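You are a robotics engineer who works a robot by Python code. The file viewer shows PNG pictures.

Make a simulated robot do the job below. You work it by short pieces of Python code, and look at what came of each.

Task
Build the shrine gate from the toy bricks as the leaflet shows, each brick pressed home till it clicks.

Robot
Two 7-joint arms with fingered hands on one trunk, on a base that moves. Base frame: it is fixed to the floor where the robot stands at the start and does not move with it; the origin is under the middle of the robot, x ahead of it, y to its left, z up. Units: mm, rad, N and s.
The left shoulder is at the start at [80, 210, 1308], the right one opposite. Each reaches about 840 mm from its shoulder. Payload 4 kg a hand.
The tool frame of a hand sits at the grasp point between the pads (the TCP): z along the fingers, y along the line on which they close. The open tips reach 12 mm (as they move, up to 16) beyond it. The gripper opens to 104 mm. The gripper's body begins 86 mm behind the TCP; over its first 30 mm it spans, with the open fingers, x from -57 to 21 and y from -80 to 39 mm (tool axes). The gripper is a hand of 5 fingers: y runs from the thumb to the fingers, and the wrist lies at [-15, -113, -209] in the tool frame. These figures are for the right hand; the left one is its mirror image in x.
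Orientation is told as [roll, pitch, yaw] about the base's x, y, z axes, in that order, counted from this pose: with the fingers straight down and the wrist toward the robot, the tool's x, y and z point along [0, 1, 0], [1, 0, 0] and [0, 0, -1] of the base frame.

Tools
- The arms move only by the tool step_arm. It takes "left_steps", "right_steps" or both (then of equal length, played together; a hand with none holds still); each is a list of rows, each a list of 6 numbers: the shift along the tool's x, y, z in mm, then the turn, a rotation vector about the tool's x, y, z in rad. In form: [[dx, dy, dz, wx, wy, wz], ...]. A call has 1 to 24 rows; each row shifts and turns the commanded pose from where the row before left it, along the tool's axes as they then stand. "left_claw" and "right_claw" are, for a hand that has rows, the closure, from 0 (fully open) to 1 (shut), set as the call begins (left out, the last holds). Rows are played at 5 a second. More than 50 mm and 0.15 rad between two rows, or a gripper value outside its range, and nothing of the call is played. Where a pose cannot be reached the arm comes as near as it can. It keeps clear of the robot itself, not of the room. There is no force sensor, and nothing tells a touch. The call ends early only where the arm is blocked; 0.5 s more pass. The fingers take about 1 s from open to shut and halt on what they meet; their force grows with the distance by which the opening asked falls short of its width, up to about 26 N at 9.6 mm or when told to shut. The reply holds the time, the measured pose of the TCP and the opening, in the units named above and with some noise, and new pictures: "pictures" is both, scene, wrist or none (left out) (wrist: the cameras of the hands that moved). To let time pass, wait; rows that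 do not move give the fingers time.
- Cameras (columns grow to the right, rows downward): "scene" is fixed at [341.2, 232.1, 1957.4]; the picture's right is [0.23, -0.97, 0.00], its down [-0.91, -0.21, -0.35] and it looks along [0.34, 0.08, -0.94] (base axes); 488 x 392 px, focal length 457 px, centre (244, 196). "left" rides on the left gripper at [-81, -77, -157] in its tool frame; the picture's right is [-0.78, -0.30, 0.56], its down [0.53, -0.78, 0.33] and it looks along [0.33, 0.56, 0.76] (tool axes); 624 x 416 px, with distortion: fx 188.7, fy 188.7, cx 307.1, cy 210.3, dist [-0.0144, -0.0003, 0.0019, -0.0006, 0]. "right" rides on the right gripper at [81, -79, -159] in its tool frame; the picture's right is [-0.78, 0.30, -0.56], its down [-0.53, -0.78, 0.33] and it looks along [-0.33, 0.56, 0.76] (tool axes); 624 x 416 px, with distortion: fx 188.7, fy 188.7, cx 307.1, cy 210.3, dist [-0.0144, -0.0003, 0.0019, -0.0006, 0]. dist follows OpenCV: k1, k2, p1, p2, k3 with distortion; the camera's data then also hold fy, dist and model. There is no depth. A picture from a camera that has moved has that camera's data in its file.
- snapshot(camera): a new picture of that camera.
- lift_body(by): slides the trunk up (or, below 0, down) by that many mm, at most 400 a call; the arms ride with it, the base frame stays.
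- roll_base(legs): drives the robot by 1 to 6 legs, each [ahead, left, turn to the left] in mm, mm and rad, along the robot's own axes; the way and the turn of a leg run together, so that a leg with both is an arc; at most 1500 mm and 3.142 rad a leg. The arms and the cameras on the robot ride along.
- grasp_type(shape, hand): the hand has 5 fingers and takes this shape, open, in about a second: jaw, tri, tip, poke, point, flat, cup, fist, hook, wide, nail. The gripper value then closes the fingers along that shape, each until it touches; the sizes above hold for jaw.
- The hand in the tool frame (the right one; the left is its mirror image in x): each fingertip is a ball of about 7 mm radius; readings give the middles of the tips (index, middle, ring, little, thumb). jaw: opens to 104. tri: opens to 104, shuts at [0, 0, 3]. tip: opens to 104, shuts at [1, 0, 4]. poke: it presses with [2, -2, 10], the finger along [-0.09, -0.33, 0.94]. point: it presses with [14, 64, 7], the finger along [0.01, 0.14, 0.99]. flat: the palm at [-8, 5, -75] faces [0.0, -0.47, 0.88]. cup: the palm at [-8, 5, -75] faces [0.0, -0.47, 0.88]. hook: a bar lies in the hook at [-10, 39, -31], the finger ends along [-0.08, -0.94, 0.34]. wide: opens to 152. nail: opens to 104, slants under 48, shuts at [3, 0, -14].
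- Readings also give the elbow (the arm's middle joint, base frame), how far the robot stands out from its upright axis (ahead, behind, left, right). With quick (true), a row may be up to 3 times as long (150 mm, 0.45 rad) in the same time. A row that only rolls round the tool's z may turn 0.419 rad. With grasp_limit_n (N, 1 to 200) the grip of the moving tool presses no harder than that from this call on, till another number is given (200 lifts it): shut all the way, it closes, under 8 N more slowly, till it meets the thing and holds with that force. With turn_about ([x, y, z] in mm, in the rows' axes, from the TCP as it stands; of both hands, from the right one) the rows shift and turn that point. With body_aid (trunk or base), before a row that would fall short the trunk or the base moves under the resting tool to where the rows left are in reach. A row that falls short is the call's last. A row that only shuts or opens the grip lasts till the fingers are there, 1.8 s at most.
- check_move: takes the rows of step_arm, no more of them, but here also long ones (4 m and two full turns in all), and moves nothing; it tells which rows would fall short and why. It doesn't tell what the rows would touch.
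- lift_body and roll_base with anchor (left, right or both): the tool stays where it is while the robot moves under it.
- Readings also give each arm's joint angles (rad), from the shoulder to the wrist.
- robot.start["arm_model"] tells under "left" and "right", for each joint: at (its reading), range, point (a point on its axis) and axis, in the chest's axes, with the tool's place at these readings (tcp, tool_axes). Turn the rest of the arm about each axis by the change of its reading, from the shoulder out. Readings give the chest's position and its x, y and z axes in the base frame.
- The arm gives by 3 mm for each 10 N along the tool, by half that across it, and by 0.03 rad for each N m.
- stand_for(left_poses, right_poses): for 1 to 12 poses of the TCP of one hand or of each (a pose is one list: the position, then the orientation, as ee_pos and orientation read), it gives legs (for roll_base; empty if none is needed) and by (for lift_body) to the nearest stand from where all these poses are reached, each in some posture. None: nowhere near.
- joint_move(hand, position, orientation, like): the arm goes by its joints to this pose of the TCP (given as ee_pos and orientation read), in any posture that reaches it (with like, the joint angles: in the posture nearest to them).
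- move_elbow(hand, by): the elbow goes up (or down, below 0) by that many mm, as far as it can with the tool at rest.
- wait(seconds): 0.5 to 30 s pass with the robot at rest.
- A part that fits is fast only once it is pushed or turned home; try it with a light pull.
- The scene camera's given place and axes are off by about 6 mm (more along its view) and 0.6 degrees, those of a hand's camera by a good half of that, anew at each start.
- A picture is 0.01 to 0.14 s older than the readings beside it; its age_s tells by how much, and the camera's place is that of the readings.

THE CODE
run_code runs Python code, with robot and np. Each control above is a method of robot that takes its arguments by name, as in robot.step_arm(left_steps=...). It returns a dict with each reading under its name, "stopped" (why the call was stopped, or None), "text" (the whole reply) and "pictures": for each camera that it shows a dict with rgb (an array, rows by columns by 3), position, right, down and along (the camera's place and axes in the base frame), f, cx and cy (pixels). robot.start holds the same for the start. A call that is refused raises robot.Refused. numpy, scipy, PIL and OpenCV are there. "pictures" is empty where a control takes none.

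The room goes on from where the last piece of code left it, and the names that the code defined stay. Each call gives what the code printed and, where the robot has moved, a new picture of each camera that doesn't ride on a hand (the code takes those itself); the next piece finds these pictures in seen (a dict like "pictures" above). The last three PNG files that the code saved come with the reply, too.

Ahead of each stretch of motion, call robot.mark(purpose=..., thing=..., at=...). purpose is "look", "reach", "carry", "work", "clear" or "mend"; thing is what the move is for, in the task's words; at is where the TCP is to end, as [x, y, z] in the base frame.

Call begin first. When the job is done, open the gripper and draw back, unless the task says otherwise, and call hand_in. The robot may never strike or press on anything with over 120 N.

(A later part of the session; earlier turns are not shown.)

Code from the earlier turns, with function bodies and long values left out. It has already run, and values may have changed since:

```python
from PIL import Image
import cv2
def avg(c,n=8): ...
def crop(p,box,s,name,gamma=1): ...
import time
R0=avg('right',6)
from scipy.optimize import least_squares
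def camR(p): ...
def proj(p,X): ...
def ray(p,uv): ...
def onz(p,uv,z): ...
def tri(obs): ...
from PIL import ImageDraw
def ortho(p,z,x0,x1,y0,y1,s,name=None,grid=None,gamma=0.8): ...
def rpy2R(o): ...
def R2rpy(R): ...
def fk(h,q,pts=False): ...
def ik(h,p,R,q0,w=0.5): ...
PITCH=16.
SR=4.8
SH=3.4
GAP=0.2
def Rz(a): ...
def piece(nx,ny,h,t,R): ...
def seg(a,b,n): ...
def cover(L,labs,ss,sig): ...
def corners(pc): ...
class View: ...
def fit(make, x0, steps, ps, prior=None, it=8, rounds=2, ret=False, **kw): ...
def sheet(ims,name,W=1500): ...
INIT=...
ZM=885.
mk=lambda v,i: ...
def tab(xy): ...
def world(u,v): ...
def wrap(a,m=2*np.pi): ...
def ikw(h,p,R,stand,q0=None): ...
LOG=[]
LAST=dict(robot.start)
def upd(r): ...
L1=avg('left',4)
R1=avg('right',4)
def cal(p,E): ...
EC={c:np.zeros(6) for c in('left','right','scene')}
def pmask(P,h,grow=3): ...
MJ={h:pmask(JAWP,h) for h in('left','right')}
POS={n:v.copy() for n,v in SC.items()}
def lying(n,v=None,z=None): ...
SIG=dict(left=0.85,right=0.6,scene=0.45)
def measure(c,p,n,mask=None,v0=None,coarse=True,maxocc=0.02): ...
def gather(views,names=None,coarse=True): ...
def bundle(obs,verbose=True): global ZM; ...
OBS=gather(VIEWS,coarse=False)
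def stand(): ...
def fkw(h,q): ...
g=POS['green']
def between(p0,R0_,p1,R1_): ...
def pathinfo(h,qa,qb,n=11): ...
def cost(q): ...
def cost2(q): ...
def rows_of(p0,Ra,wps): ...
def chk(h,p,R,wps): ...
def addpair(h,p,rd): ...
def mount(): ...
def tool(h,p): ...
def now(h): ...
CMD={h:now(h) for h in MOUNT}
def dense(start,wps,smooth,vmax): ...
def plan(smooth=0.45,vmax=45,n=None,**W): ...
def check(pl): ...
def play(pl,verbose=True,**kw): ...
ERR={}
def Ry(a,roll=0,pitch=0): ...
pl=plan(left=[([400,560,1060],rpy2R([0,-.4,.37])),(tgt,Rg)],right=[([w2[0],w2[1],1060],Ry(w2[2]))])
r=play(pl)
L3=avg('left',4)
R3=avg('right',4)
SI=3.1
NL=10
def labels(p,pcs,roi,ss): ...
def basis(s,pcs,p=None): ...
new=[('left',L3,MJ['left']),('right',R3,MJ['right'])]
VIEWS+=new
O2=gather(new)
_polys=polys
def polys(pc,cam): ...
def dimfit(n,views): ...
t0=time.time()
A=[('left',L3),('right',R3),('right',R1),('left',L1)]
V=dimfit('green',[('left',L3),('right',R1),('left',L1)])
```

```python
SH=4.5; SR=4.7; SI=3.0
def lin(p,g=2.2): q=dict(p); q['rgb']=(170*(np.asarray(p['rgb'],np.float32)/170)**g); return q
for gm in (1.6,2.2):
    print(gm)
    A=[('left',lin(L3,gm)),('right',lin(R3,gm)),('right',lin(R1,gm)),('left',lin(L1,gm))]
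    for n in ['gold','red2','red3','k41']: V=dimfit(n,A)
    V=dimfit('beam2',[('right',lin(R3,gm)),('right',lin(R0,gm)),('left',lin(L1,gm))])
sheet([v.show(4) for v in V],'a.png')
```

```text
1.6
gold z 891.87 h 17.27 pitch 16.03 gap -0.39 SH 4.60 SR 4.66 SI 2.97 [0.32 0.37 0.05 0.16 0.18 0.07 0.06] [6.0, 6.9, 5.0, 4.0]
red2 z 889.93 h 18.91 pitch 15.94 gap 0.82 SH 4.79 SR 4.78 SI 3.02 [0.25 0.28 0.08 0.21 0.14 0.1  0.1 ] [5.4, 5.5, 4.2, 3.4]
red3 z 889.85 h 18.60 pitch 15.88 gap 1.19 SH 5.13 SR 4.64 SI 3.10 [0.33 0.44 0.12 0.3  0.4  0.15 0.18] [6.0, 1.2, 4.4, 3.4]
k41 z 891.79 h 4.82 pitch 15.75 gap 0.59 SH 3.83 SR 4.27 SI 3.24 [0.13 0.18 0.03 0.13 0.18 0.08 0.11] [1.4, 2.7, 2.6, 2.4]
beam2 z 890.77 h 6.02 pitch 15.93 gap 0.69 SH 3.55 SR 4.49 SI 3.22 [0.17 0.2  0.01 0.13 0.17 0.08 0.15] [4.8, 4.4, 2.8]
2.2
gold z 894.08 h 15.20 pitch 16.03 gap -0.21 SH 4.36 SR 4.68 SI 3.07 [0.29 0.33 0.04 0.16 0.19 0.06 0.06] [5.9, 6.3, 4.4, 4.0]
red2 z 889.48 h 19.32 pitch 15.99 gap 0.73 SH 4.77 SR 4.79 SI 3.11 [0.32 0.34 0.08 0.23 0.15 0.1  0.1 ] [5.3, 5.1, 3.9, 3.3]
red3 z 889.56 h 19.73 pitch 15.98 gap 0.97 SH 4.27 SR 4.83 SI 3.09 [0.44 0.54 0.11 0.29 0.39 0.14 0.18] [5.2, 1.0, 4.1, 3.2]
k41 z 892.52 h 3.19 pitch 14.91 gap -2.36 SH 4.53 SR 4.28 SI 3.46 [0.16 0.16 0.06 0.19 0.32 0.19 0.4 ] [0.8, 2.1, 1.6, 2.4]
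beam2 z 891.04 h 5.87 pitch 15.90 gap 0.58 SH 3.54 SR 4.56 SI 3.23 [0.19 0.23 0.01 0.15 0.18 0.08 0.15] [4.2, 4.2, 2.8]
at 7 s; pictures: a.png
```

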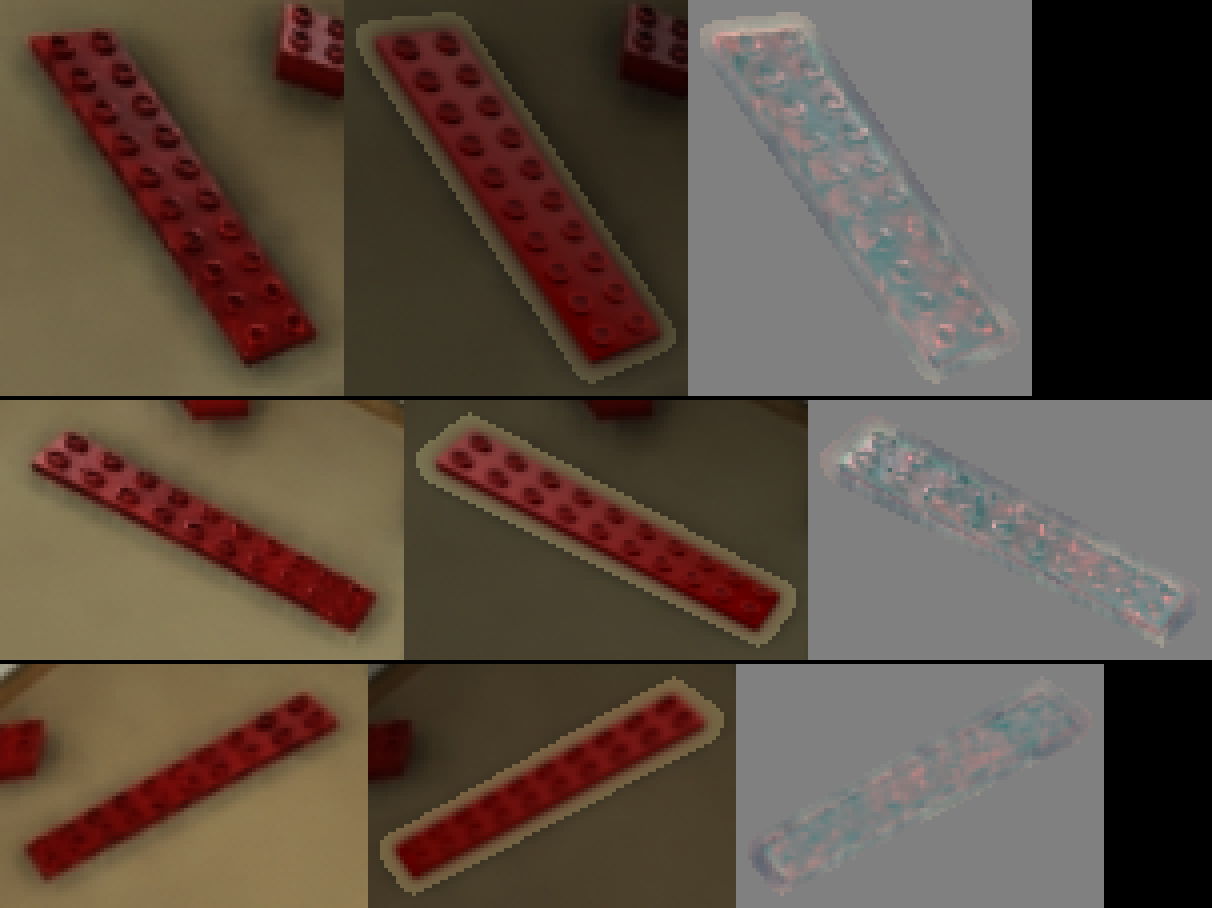

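```python
GAP=0.7
VIEWS=[(c,lin(p,1.5),m) for c,p,m in VIEWS]
OBS=gather(VIEWS,coarse=False)
for c,p,m in VIEWS[1:]:
    if p['position'][0]==L3['position'][0]: OBS.append(measure(c,p,'green',m,coarse=False,maxocc=.5))
bundle([o for o in OBS if o])
for h in('left','right'):
    r=upd(robot.grasp_type(shape='tri',hand=h)); print(r[h+'_fingertips'],r[h+'_grip_width'],r['time'])
L4=avg('left',3); R4=avg('right',3)
for h,p in(('left',L4),('right',R4)): addpair(h,p,r); print(tool(h,p)[0])
crop(L4,(200,130,420,360),5,'a.png',0.7); crop(R4,(200,130,420,360),5,'b.png',0.7)
print(POS['green'])
```

```text
left [ 2.65 -3.37 -6.02] [-0.33 -0.26 -0.18] sd [1.93 1.24 2.69] [0.05 0.04 0.04]
right [1.6  0.76 3.43] [-0.02  0.05 -0.  ] sd [1.94 1.24 2.67] [0.04 0.05 0.04]
scene [-1.35  2.08  5.27] [-0.03 -0.24 -0.23] sd [2.6  3.3  3.32] [0.17 0.13 0.04]
ZM 890.14 +- 3.45
scene 21 median px 0.08 []
left 13 median px 0.25 []
right 14 median px 0.16 []
left 15 median px 0.17 [('white1', np.float64(0.8))]
right 13 median px 0.21 [('gold', np.float64(0.6))]
left 6 median px 0.10 []
right 11 median px 0.09 []
[[-8.0, 58.2, 3.1], [8.4, 58.5, 4.7], [25.0, -6.6, -54.5], [37.1, -8.9, -57.2], [-0.6, -60.7, 2.0]] 101.8 7.6
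[[7.6, 57.9, 2.8], [-9.0, 59.5, 3.7], [-24.6, -6.9, -53.0], [-37.3, -9.2, -56.9], [0.5, -59.8, 2.1]] 102.2 8.5
[ 576.70630274  628.35047847 1029.53652469]
[ 743.56464388   95.87389029 1059.84107716]
[5.81074522e+02 6.31311650e+02 1.34431694e-01]
at 9 s; pictures: scene, a.png, b.png
```

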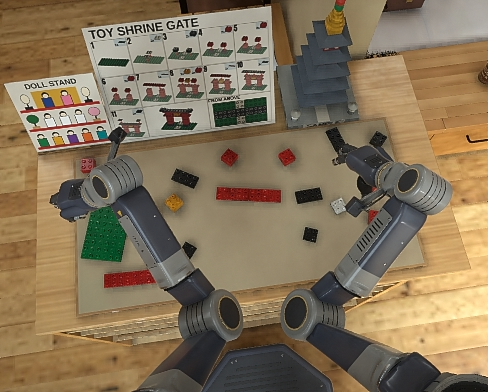

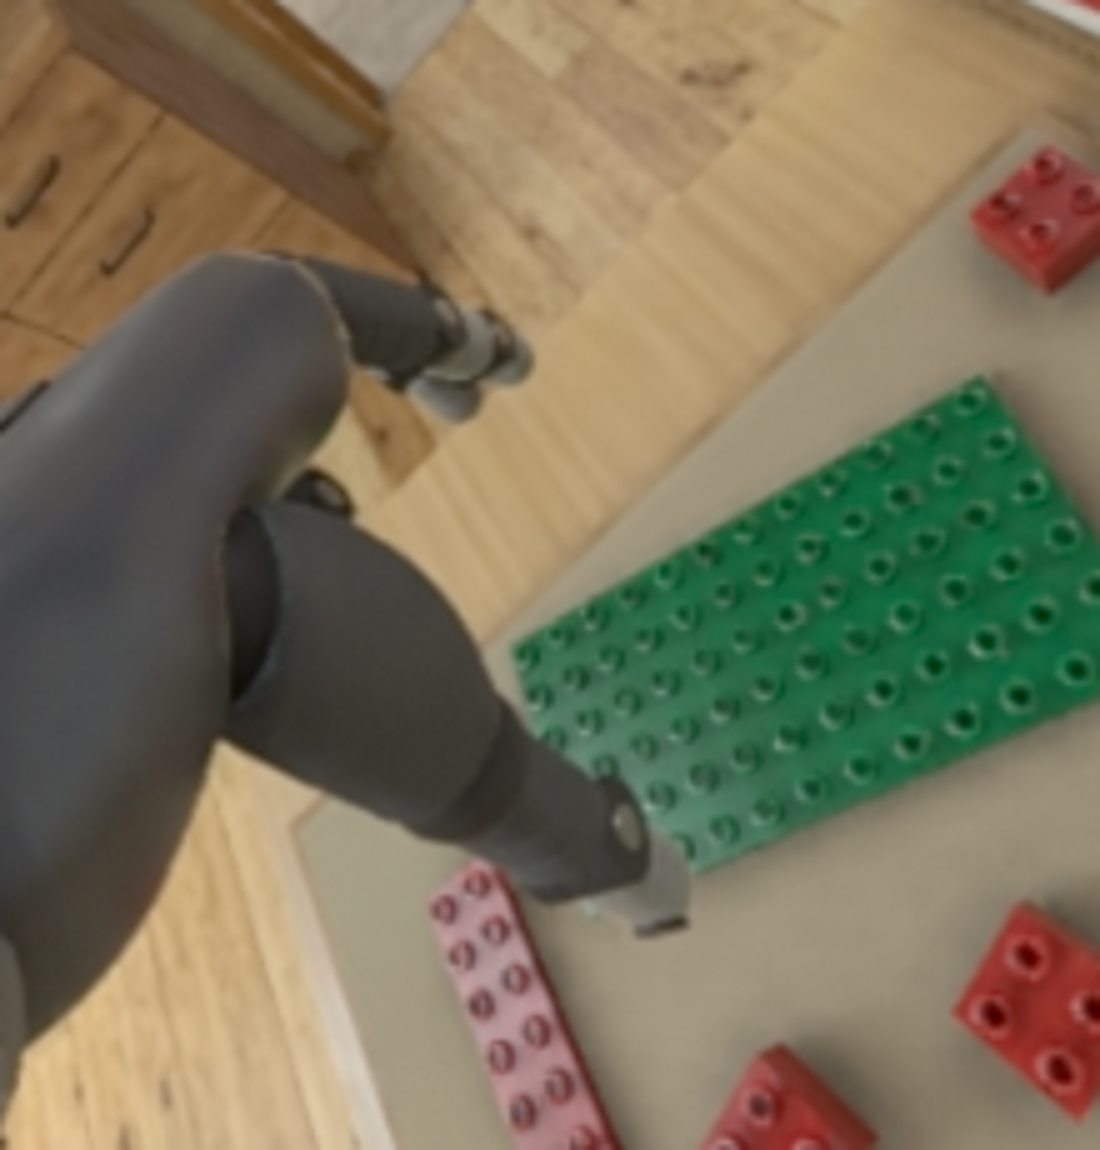

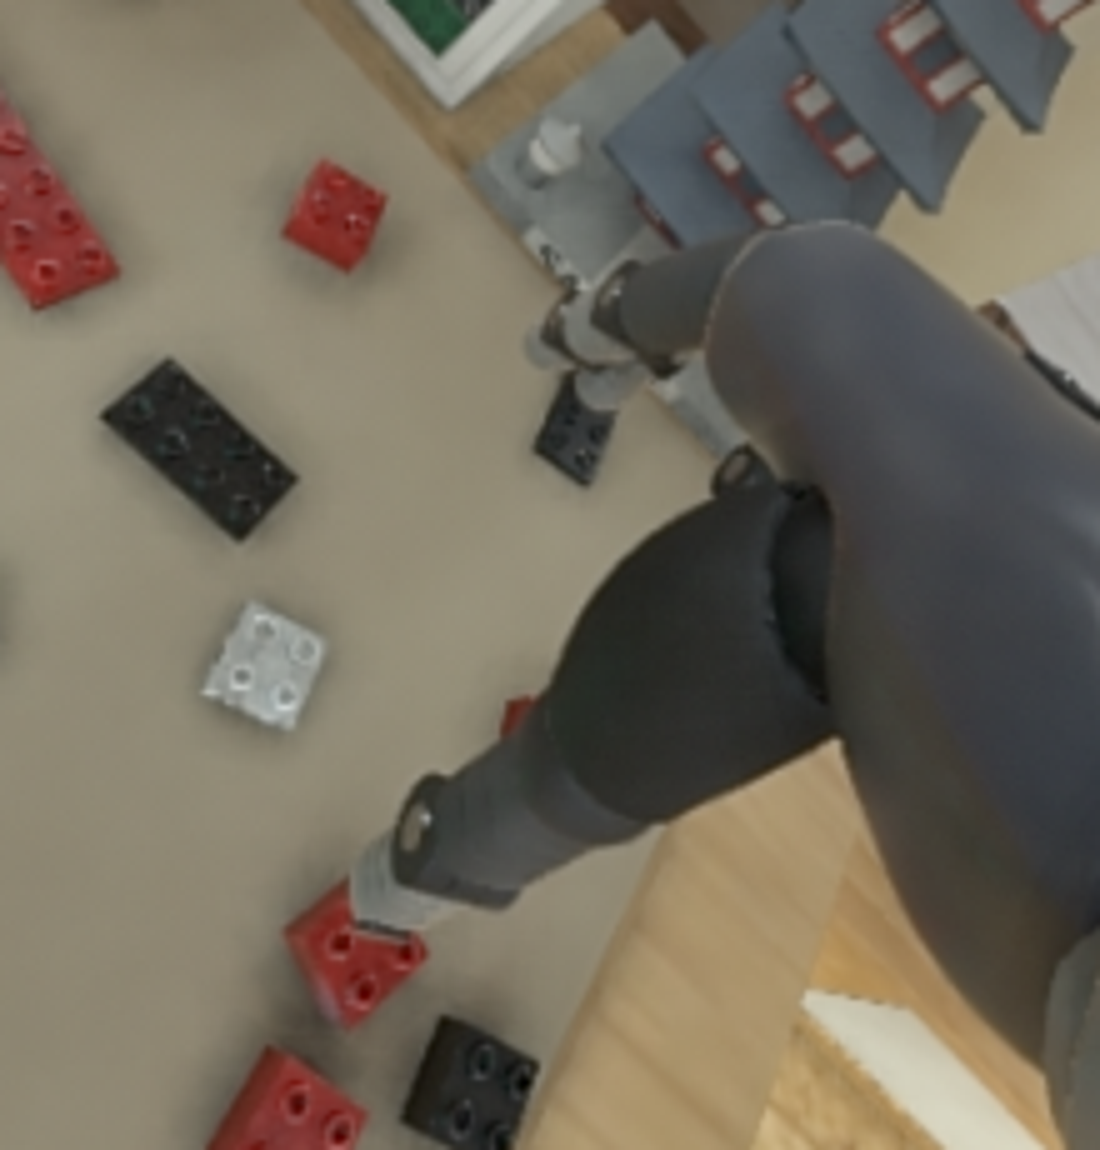

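```python
mount()
def overlay(h,p,box,s,name,pcs=(),tips=None,gamma=0.7,pts=()):
    q=cal(p,EC[h]); a=(255*(np.clip(p['rgb'],0,255)/255.)**gamma).astype(np.uint8)
    im=Image.fromarray(a).crop(box); im=im.resize((int(im.width*s),int(im.height*s)),Image.BICUBIC); d=ImageDraw.Draw(im)
    f=lambda X:((proj(q,X)-box[:2])+.5)*s-.5
    if tips is not None:
        t,R=tool(h,p)
        for k in (0,1,4):
            X=t+R@np.array(tips[k]); u=f(X); rr=7*q['f']/((X-q['position'])@q['along'])*s
            d.ellipse([u[0]-rr,u[1]-rr,u[0]+rr,u[1]+rr],outline=(0,255,255))
    for pc in pcs:
        for l,P in polys(pc,q['position']):
            if l in(0,1,2,3,4,5):
                for u in (f(P) if P.ndim==3 else [f(P)]): d.polygon([tuple(x) for x in u],outline=pc.get('col',(255,255,0)))
    for X in pts: u=f(np.array(X)); d.ellipse([u[0]-2,u[1]-2,u[0]+2,u[1]+2],outline=(255,0,255))
    if name: im.save(name)
    return np.array(im)
sheet([overlay('left',L4,(260,175,350,330),8,None,tips=LAST['left_fingertips']),overlay('right',R4,(260,175,350,330),8,None,tips=LAST['right_fingertips'])],'a.png')
```

```text
at 9 s; pictures: a.png
```

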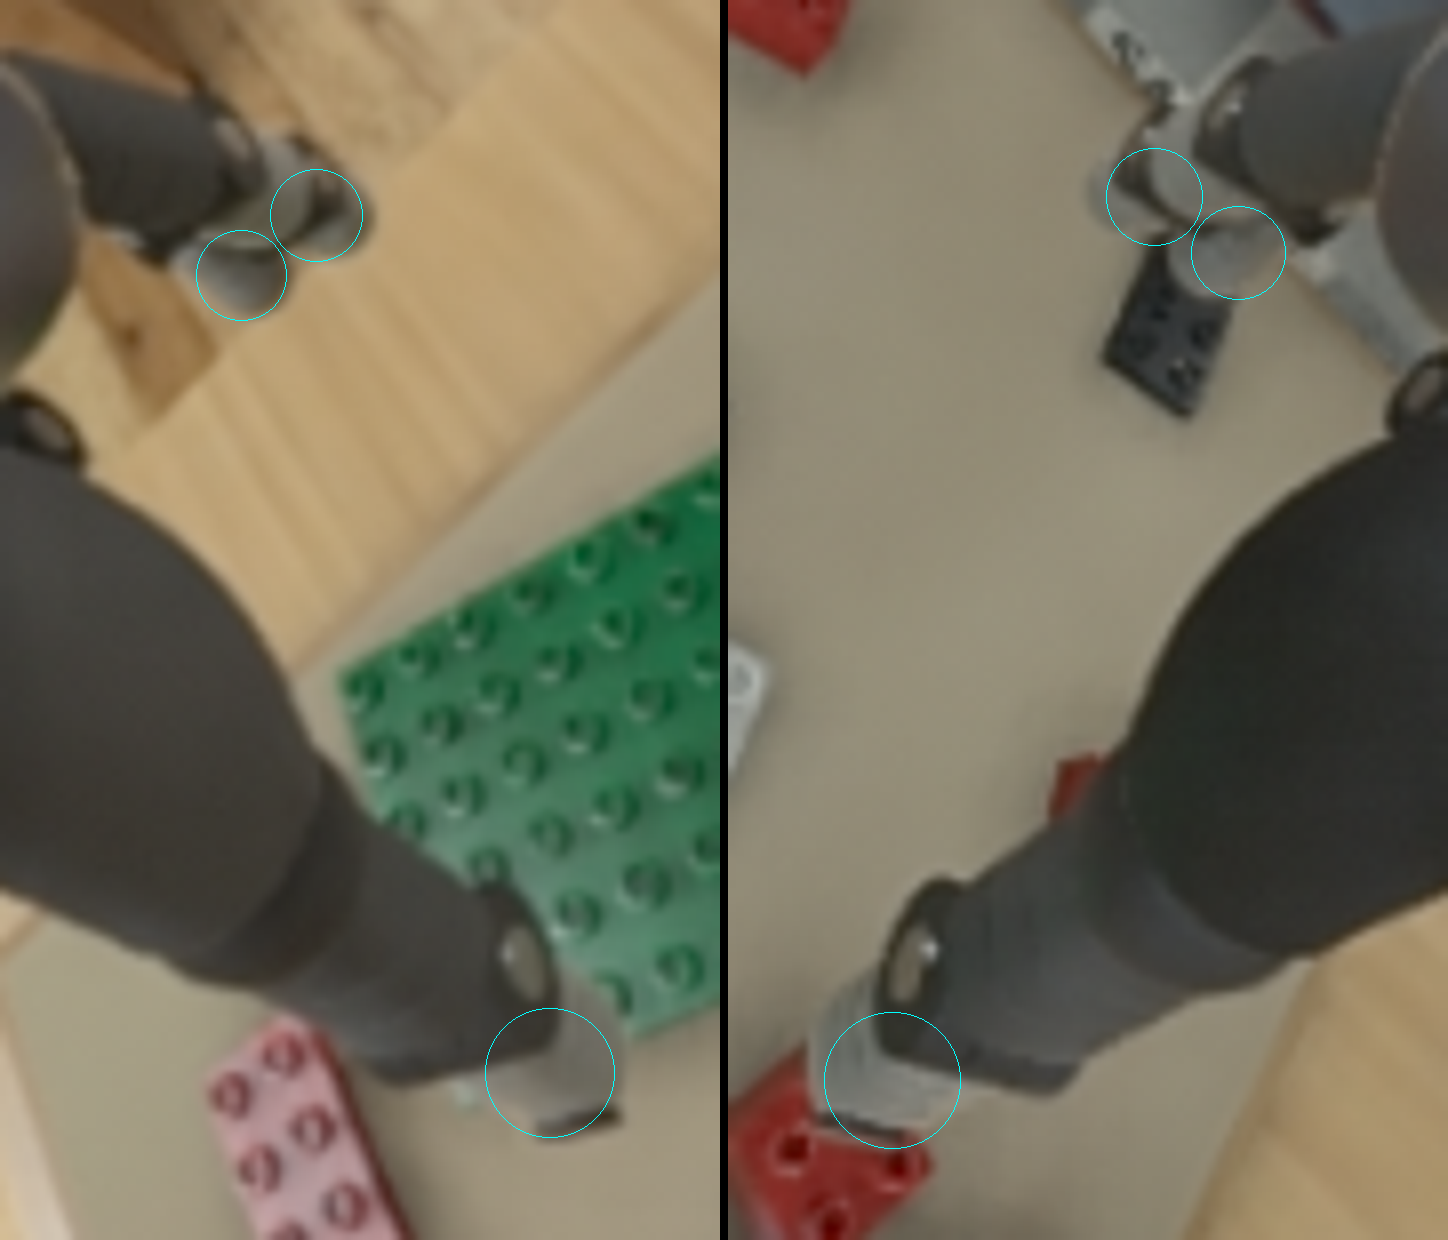

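```python
TIPOBS=[]
for h,p,off in (('left',L4,(0.6,0.1)),('right',R4,(-1.7,0.1))):
    t,R=tool(h,p); X=np.array([t+R@np.array(LAST[h+'_fingertips'][k]) for k in(0,1,4)])
    TIPOBS.append((h,{k:v for k,v in p.items() if k!='rgb'},X,proj(cal(p,EC[h]),X)+off))
ZOBS=[]
def bundle(obs,verbose=True):
    global ZM
    N=sorted({o['key'] for o in obs}); ix={n:i for i,n in enumerate(N)}; cs=['left','right','scene']
    x0=np.r_[EC['left'],EC['right'],EC['scene'],ZM,np.array([POS[n][:2] for n in N]).ravel()]
    G={}
    for o in obs: G.setdefault((o['c'],tuple(o['p']['position']),tuple(o['p']['along'])),[]).append(o)
    G=list(G.values())
    def f(x):
        r=[]; XY=x[19:].reshape(-1,2)
        for g in G:
            k=cs.index(g[0]['c']); q=cal(g[0]['p'],x[6*k:6*k+6])
            X=np.c_[XY[[ix[o['key']] for o in g]],[x[18]+INIT[o['n']][2]*.7 for o in g]]
            r.append((proj(q,X)-[o['uv'] for o in g]).ravel()/0.2)
        for h,p,X,uv in TIPOBS:
            k=cs.index(h); r.append((proj(cal(p,x[6*k:6*k+6]),X)-uv).ravel()/1.2)
        for z,s in ZOBS: r.append([(x[18]-z)/s])
        pr=np.r_[[3]*3,[.005]*3,[3]*3,[.005]*3,6,6,10,[.01]*3]
        return np.r_[np.concatenate(r),x[:18]/pr]
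    s=least_squares(f,x0,loss='soft_l1',x_scale='jac'); x=s.x; sd=np.sqrt(np.diag(np.linalg.inv(s.jac.T@s.jac)))
    for k,c in enumerate(cs): EC[c]=x[6*k:6*k+6]
    ZM=x[18]
    for n in N:
        oo=[o for o in obs if o['key']==n]; w=np.array([1/o['sd'][2]**2 for o in oo]); a=np.array([o['v'][2] for o in oo]); med=np.median(a); w=w*(abs(a-med)<0.06)+1e-9
        POS[n]=np.r_[x[19+2*ix[n]:21+2*ix[n]],(w@a)/w.sum()]
    if verbose:
        for k,c in enumerate(cs): print(c,x[6*k:6*k+3].round(2),np.degrees(x[6*k+3:6*k+6]).round(2),'sd',sd[6*k:6*k+3].round(2),np.degrees(sd[6*k+3:6*k+6]).round(2))
        print('ZM %.2f +- %.2f'%(ZM,sd[18])); i=0; S=[]
        for g in G:
            e=np.linalg.norm(s.fun[i:i+2*len(g)].reshape(-1,2),axis=1)*.2; i+=2*len(g)
            S.append('%s%d:%.2f%s'%(g[0]['c'][0],len(g),np.median(e),[(o['n'],round(float(a),1)) for o,a in zip(g,e) if a>0.7] or ''))
        print(' '.join(S))
np.set_printoptions(suppress=True,linewidth=200)
OBS=[o for o in OBS if o]; bundle(OBS)
def sync(*hs):
    for h in hs or ('left','right'): CMD[h]=now(h)
sync()
g=POS['green']; print(g)
robot.mark(purpose='reach',thing='green base plate',at=[float(g[0]),float(g[1]),float(ZM+11.5)])
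r=play(plan(left=[([g[0],g[1],ZM+32],Ry(g[2]+np.pi/2))],vmax=40))
L5=avg('left',4)
overlay('left',L5,(180,100,520,400),4,'a.png',[lying('green')],LAST['left_fingertips']);
```

```text
left [ 1.82 -3.82 -7.34] [-0.31 -0.27 -0.19] sd [0.62 0.58 0.86] [0.05 0.05 0.04]
right [2.73 0.35 2.17] [-0.01  0.04 -0.  ] sd [0.65 0.61 0.85] [0.05 0.05 0.04]
scene [-1.31  1.49  3.48] [-0.02 -0.23 -0.23] sd [3.03 3.62 1.18] [0.19 0.15 0.04]
ZM 891.81 +- 0.97
s21:0.09 l13:0.24 r14:0.16 l15:0.17[('white1', 0.8)] r13:0.21 l6:0.13 r11:0.10
[581.15707296 631.26024204   0.13443169]
t10.6 left at [581.78 632.79 925.99] rpy [ 0.05 -0.03 97.96] err [0.62 1.53 2.17] [0.02 0.05 0.25] w 101.8 q [-0.45  0.74  0.86  1.21 -1.08 -1.36  1.01]
["left joints allow a turn about the tool's z of: [3.142, -1.222]"]
at 11 s; pictures: scene, a.png
```

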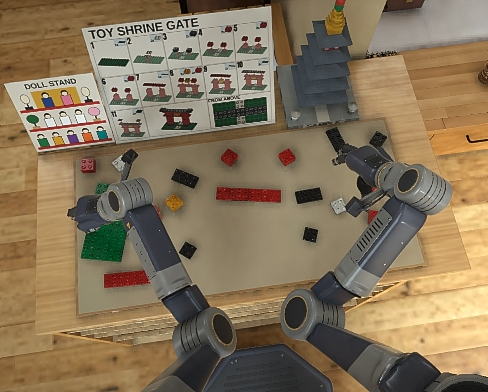

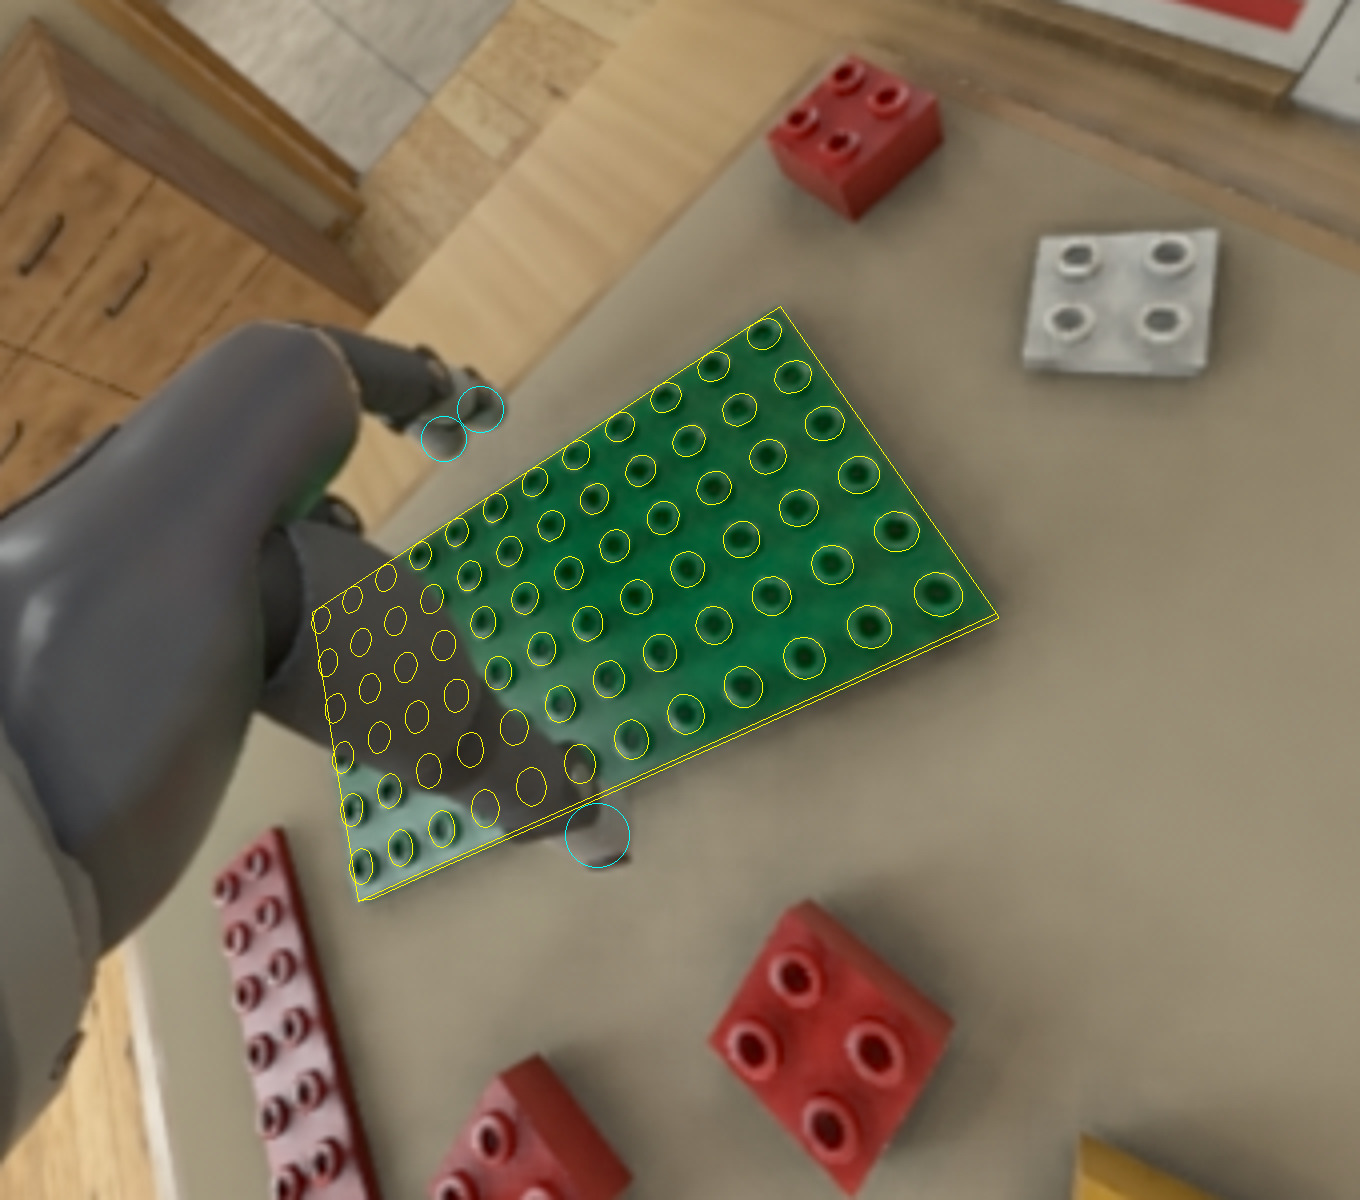

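```python
print(tool('left',L5)[0],now('left')[0],CMD['left'][0],LAST['left_ee_pos'])
new=[('left',lin(L5,1.5),MJ['left'])]; VIEWS+=new
O2=gather(new,coarse=False)+[measure('left',new[0][1],'green',MJ['left'],coarse=False,maxocc=.6)]
OBS+=O2; bundle(OBS); print(POS['green'],O2[-1]['v'])
```

```text
[581.7773343  632.79417157 925.98835275] [581.7773343  632.79417157 925.98835275] [581.15707296 631.26024204 923.81396962] [582.3, 633.5, 926.3]
left [ 2.   -3.59 -7.48] [-0.28 -0.29 -0.2 ] sd [0.59 0.49 0.82] [0.04 0.04 0.04]
right [2.82 0.29 2.02] [-0.01  0.05 -0.  ] sd [0.62 0.61 0.83] [0.05 0.05 0.04]
scene [-1.61  1.54  3.27] [-0.02 -0.22 -0.23] sd [2.99 3.6  1.15] [0.18 0.15 0.04]
ZM 892.01 +- 0.94
s21:0.08 l13:0.23 r14:0.16 l15:0.19[('white1', 0.9)] r13:0.21 l6:0.16 r11:0.10 l4:0.09
[581.18791461 631.28440342   0.13570316] [581.0040796  631.58237522   0.1369217 ]
at 11 s; pictures: none, as the robot has not moved
```

```python
g=np.array([581.05,631.5,0.1365])
e=ERR['left'][0]
r=play(plan(left=[([g[0]-e[0],g[1]-e[1],ZM+9],Ry(g[2]+np.pi/2-0.004))],vmax=12,smooth=0.4)); print(r['left_fingertips'])
L6=avg('left',3)
overlay('left',L6,(220,150,420,360),6,'a.png',[lying('green',g)],LAST['left_fingertips']);
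```

```text
t11.7 left at [582.   631.52 905.02] rpy [ 0.   -0.53 97.37] err [1.57 1.55 4.01] [ 0.53  0.07 -0.22] w 101.7 q [-0.46  0.71  0.89  1.16 -1.09 -1.3   1.05]
["left joints allow a turn about the tool's z of: [3.142, -1.222]"]
[[-8.0, 58.2, 3.1], [9.3, 60.1, 3.0], [25.1, -7.8, -55.2], [37.1, -9.3, -61.5], [-0.6, -60.7, 2.0]]
at 12 s; pictures: scene, a.png
```

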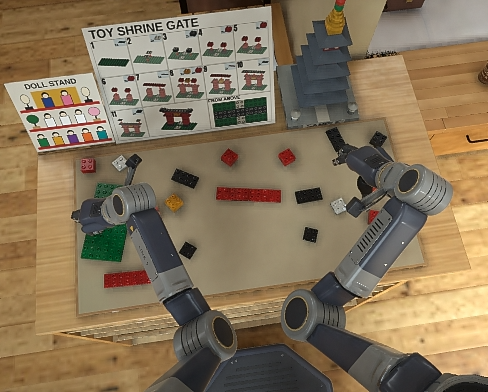

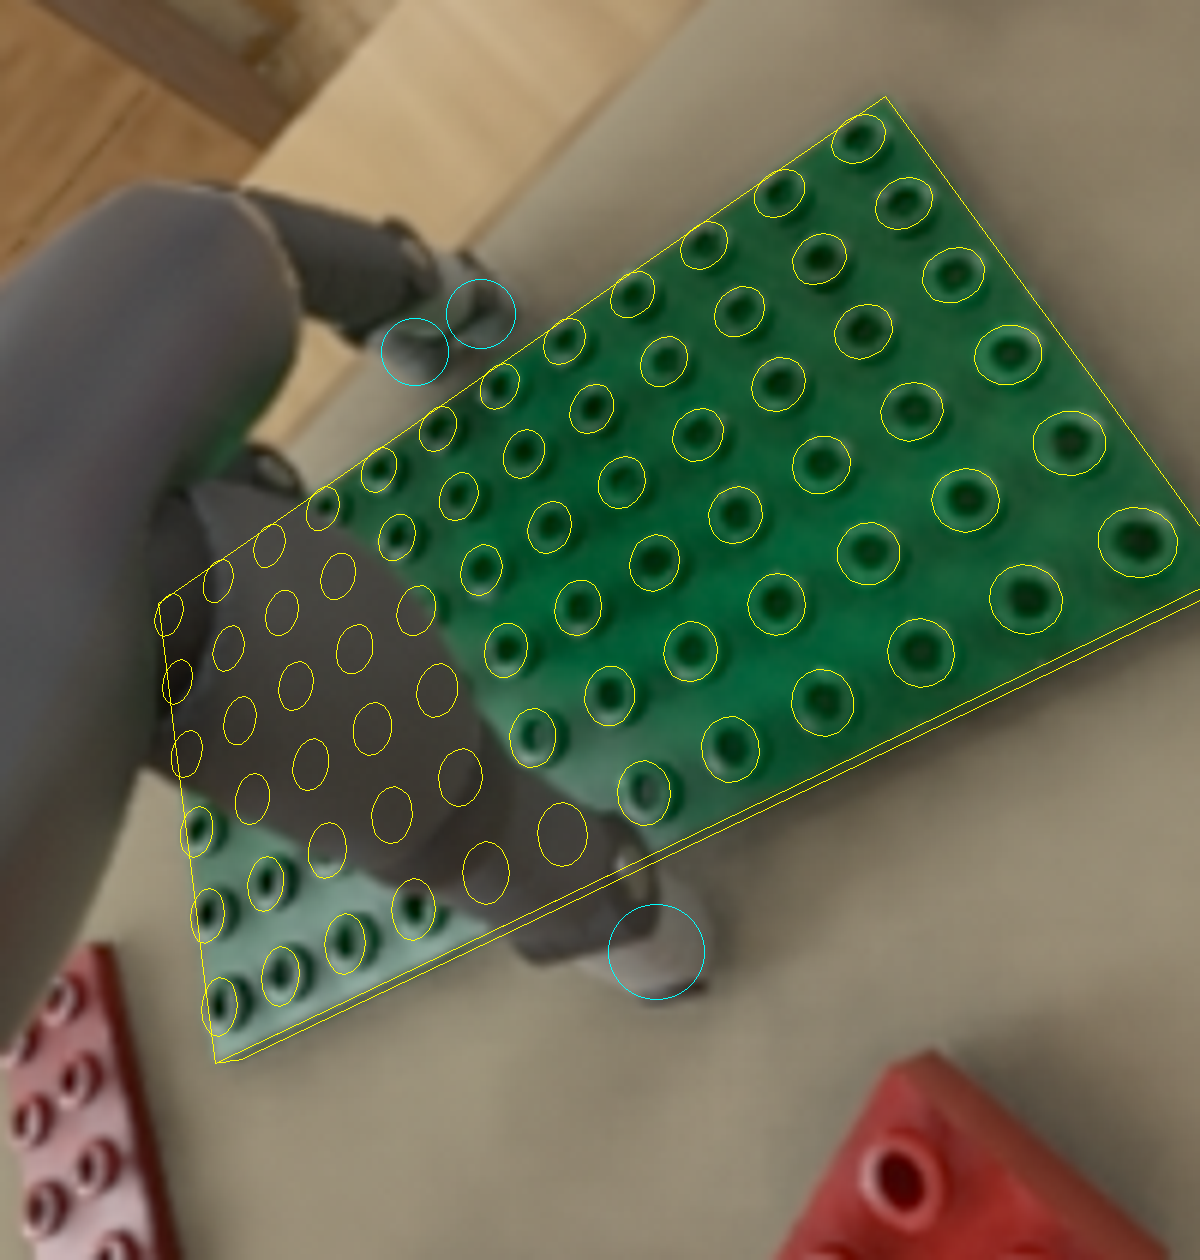

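```python
p,R=CMD['left']
r=play({'left':[(p+[0,0,-0.8],R)]},left_claw=1.0,grasp_limit_n=14); print(r['left_fingertips'])
L7=avg('left',3)
overlay('left',L7,(220,150,420,360),6,'a.png',[lying('green',g)],LAST['left_fingertips']);
```

```text
t12.6 left at [582.8  631.9  911.06] rpy [-0.47 -0.4  97.33] err [ 2.37  1.93 10.85] [ 0.46 -0.42 -0.26] w 80.6 q [-0.46  0.72  0.89  1.17 -1.09 -1.3   1.05]
["left joints allow a turn about the tool's z of: [3.142, -1.047]"]
[[-9.3, 45.8, 3.9], [9.1, 49.4, 3.7], [25.1, -7.8, -55.2], [37.1, -9.3, -61.5], [-0.5, -50.4, 2.9]]
at 13 s; pictures: scene, a.png
```

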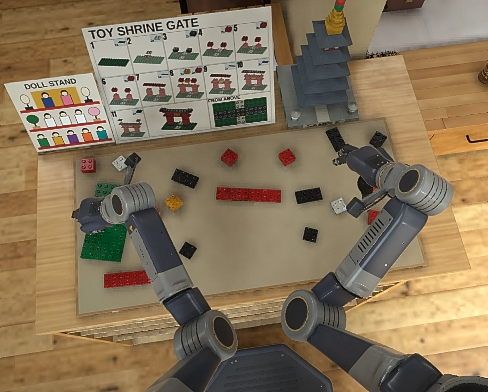

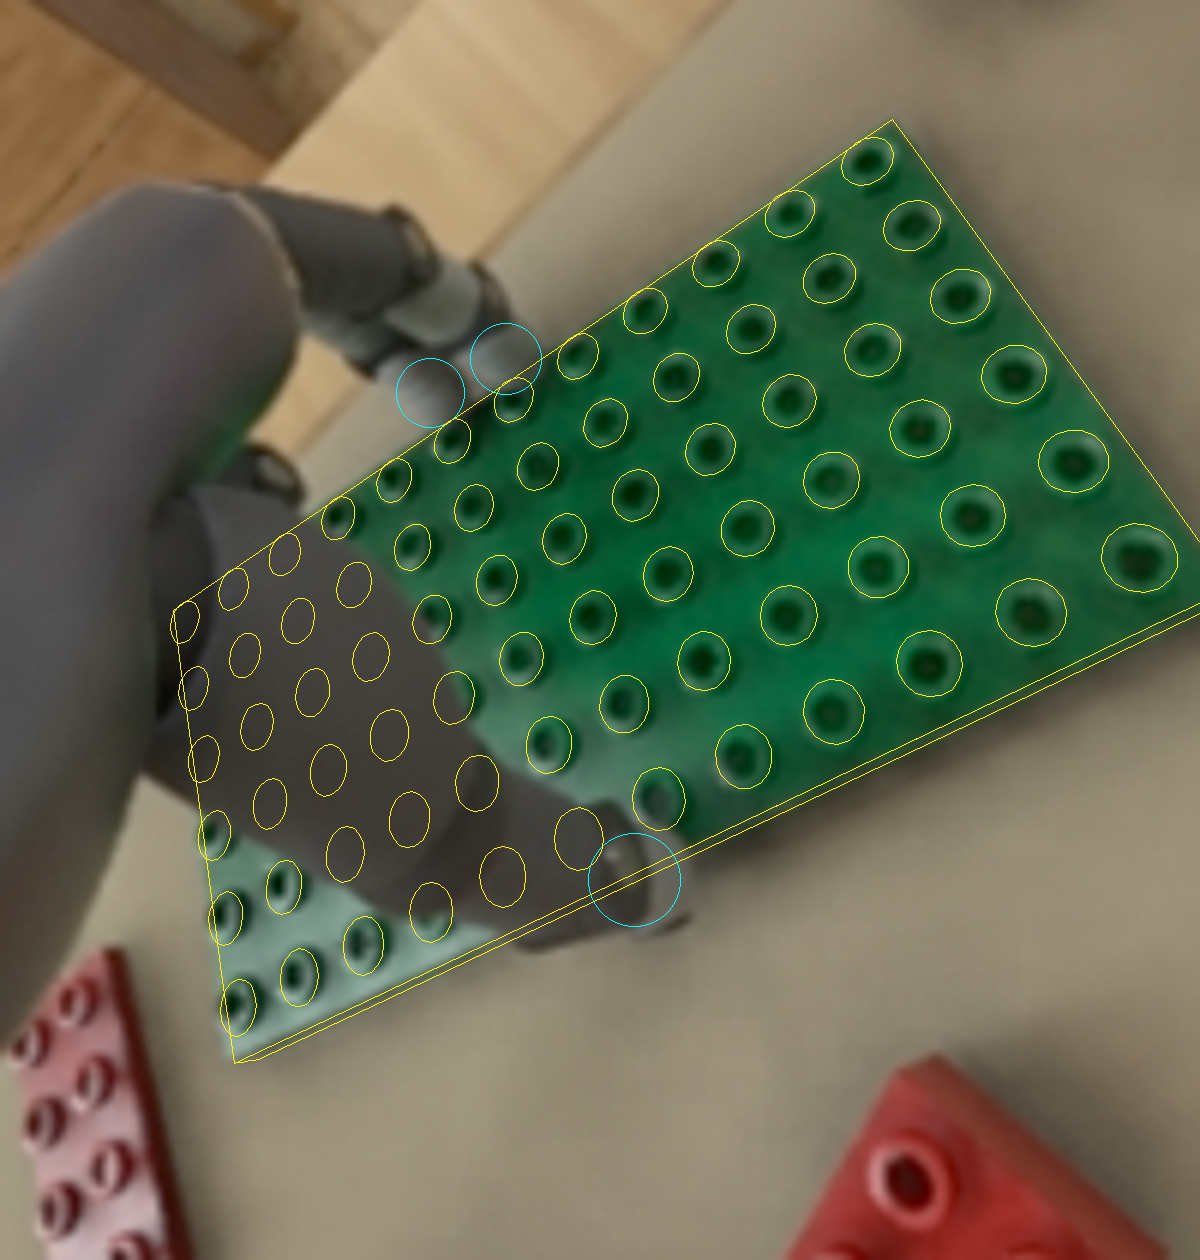

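```python
for l in LOG[-6:]: print(l['time'],l['left_ee_pos'],l['left_fingertips'],l['left_joint angles'],l['chest position'],l['left_grip_width'])
print(LOG[-1]['text'])
sheet([overlay('left',p,(265,180,345,325),6,None,gamma=.6) for p in (L5,L6,L7)],'a.png')
S1=avg('scene',4); crop(S1,(55,160,155,280),10,'b.png',0.6)
```

```text
6.7 [576.6, 629.5, 1030.3] [[-6.0, 57.8, 2.9], [10.8, 58.8, 3.4], [28.1, 59.5, -0.6], [42.6, 56.7, -19.2], [0.2, -58.7, 2.2]] [-0.468, 0.89, 0.827, 1.379, -1.164, -1.543, 0.808] [178.2, 124.8, 1307.1] 103.7
7.6 [576.5, 629.5, 1030.2] [[-8.0, 58.2, 3.1], [8.4, 58.5, 4.7], [25.0, -6.6, -54.5], [37.1, -8.9, -57.2], [-0.6, -60.7, 2.0]] [-0.468, 0.89, 0.827, 1.379, -1.164, -1.543, 0.808] [178.3, 124.8, 1307.1] 101.8
8.5 [576.5, 629.5, 1030.2] [[-8.0, 58.2, 3.1], [8.4, 58.5, 4.7], [25.1, -7.8, -55.2], [37.1, -9.3, -61.5], [-0.6, -60.7, 2.0]] [-0.468, 0.89, 0.827, 1.379, -1.164, -1.543, 0.808] [178.2, 124.9, 1307.1] 101.8
10.6 [582.3, 633.5, 926.3] [[-8.0, 58.2, 3.1], [8.4, 58.5, 4.7], [25.1, -7.8, -55.2], [37.1, -9.3, -61.5], [-0.6, -60.7, 2.0]] [-0.452, 0.737, 0.864, 1.208, -1.084, -1.356, 1.014] [178.1, 124.8, 1307.1] 101.8
11.7 [581.7, 632.3, 906.1] [[-8.0, 58.2, 3.1], [9.3, 60.1, 3.0], [25.1, -7.8, -55.2], [37.1, -9.3, -61.5], [-0.6, -60.7, 2.0]] [-0.463, 0.714, 0.892, 1.164, -1.094, -1.299, 1.052] [176.7, 122.5, 1308.2] 101.7
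12.6 [583.7, 632.8, 910.9] [[-9.3, 45.8, 3.9], [9.1, 49.4, 3.7], [25.1, -7.8, -55.2], [37.1, -9.3, -61.5], [-0.5, -50.4, 2.9]] [-0.461, 0.723, 0.89, 1.169, -1.093, -1.3, 1.047] [176.6, 122.4, 1309.7] 80.6
time: 12.6
left_ee_pos: [583.7, 632.8, 910.9]
left_orientation: [-0.009, -0.009, 1.699]
left_grip_width: 80.6
left_shape: tri
left_fingertips: [[-9.3, 45.8, 3.9], [9.1, 49.4, 3.7], [25.1, -7.8, -55.2], [37.1, -9.3, -61.5], [-0.5, -50.4, 2.9]]
left_joint angles: [-0.461, 0.723, 0.89, 1.169, -1.093, -1.3, 1.047]
left_elbow: [361.4, 317.1, 1075.3]
right_ee_pos: [740.6, 96.2, 1059.3]
right_orientation: [0.002, 0.005, 0.661]
right_grip_width: 102.2
right_shape: tri
right_fingertips: [[7.6, 57.9, 2.8], [-9.0, 59.5, 3.7], [-24.7, -6.8, -56.1], [-37.6, -9.2, -61.9], [0.5, -59.8, 2.1]]
right_joint angles: [-0.527, 0.819, 0.995, 1.794, -0.237, -1.775, -0.871]
right_elbow: [444.2, 130.8, 1096.3]
left joints allow a turn about the tool's z of: [3.142, -1.047]
trunk travel left (down, up): [-683.0, 157.0]
robot x, y, heading: [173.9, 118.3, 0.368]
stands out: [597.0, 270.0, 404.0, 331.0]
chest position: [176.6, 122.4, 1309.7]
chest axes: [[0.9334, 0.3589, -0.001], [-0.3589, 0.9334, 0.0009], [0.0012, -0.0005, 1.0]]
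at 13 s; pictures: a.png, b.png
```

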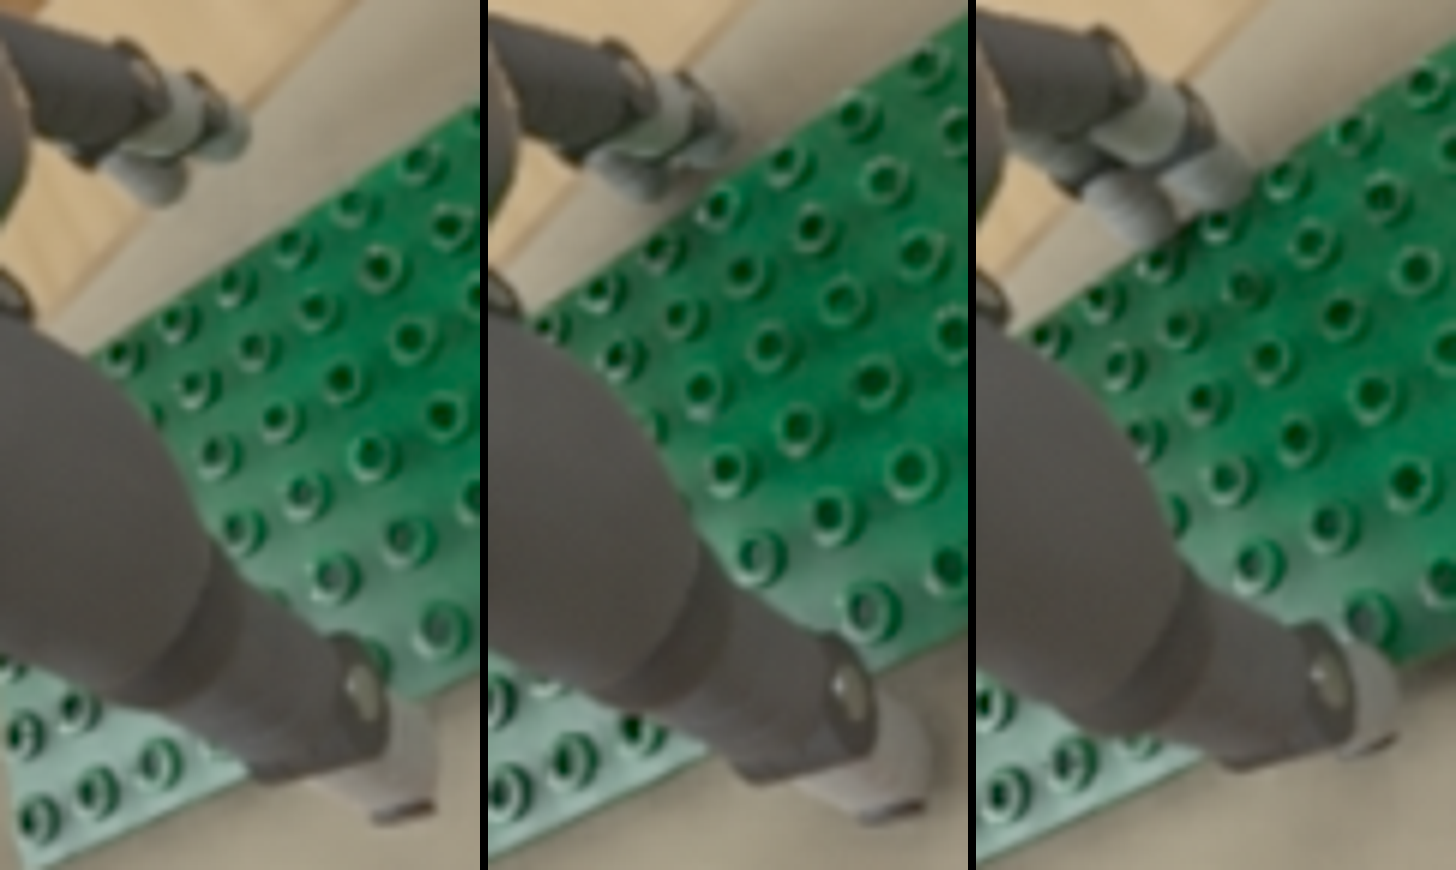

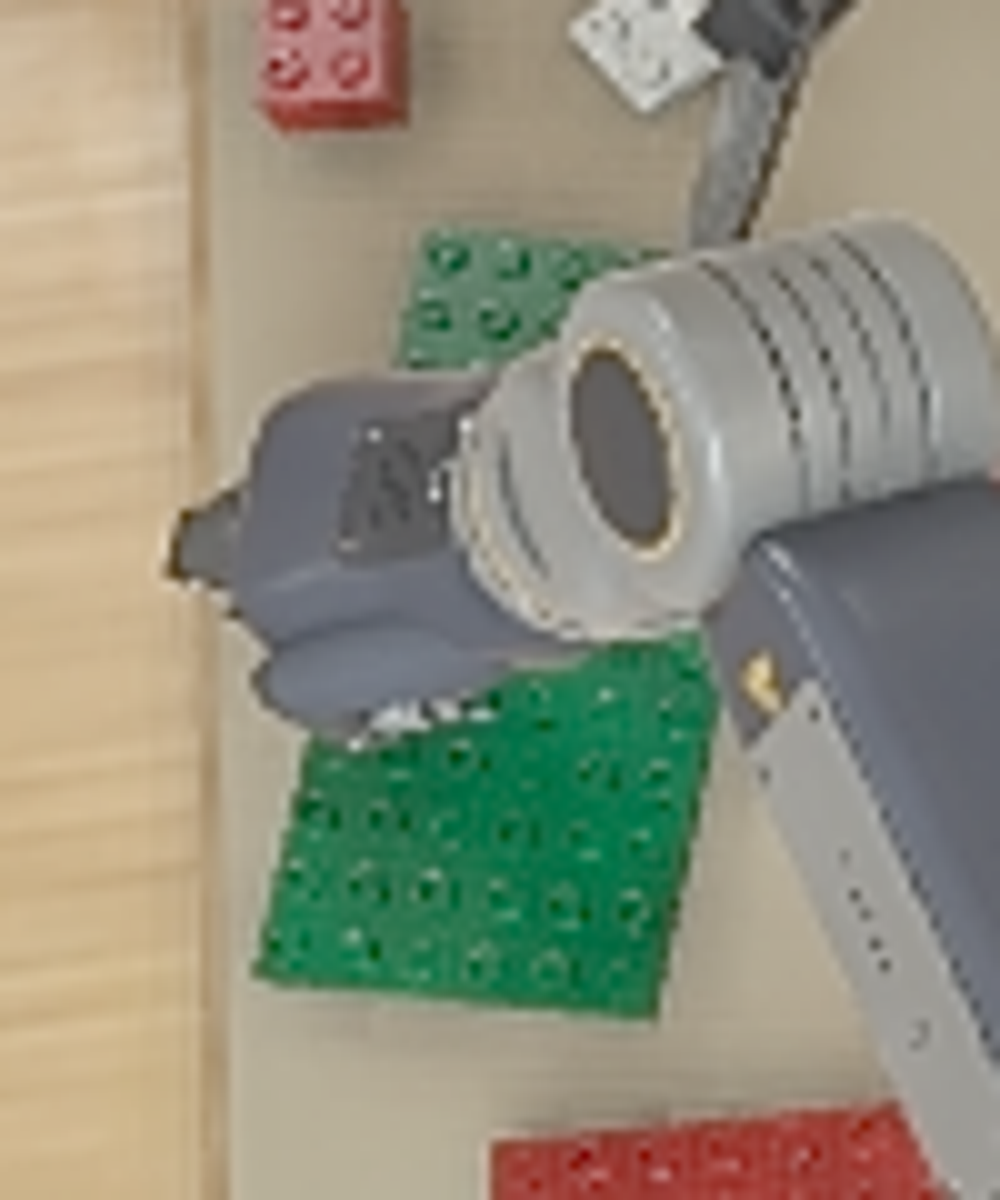

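```python
robot.mark(purpose='mend',thing='green base plate',at=[float(g[0]),float(g[1]),904])
p,R=CMD['left']; print(p)
r=play({'left':[(p+[0,0,9],R),(p+[0,0,9],R),(p+[0,0,5],R),(p+[0,0,1.0],R)]},left_claw=0.0); print(r['left_fingertips'],r['chest position'])
L6=avg('left',3)
overlay('left',L6,(220,150,420,360),5,'a.png',[lying('green',g)],LAST['left_fingertips']);
```

```text
[580.42973866 629.96607047 900.20998071]
t13.7 left at [579.61 628.96 905.07] rpy [ 0.07 -0.36 97.35] err [-0.82 -1.01  3.86] [ 0.35  0.11 -0.24] w 98.2 q [-0.47  0.71  0.89  1.18 -1.09 -1.3   1.05]
["left joints allow a turn about the tool's z of: [3.142, -1.222]"]
[[-8.6, 58.8, 3.0], [8.7, 59.9, 3.2], [25.1, -7.8, -55.2], [37.1, -9.3, -61.5], [0.0, -59.2, 1.6]] [177.6, 124.4, 1309.7]
at 14 s; pictures: scene, a.png
```

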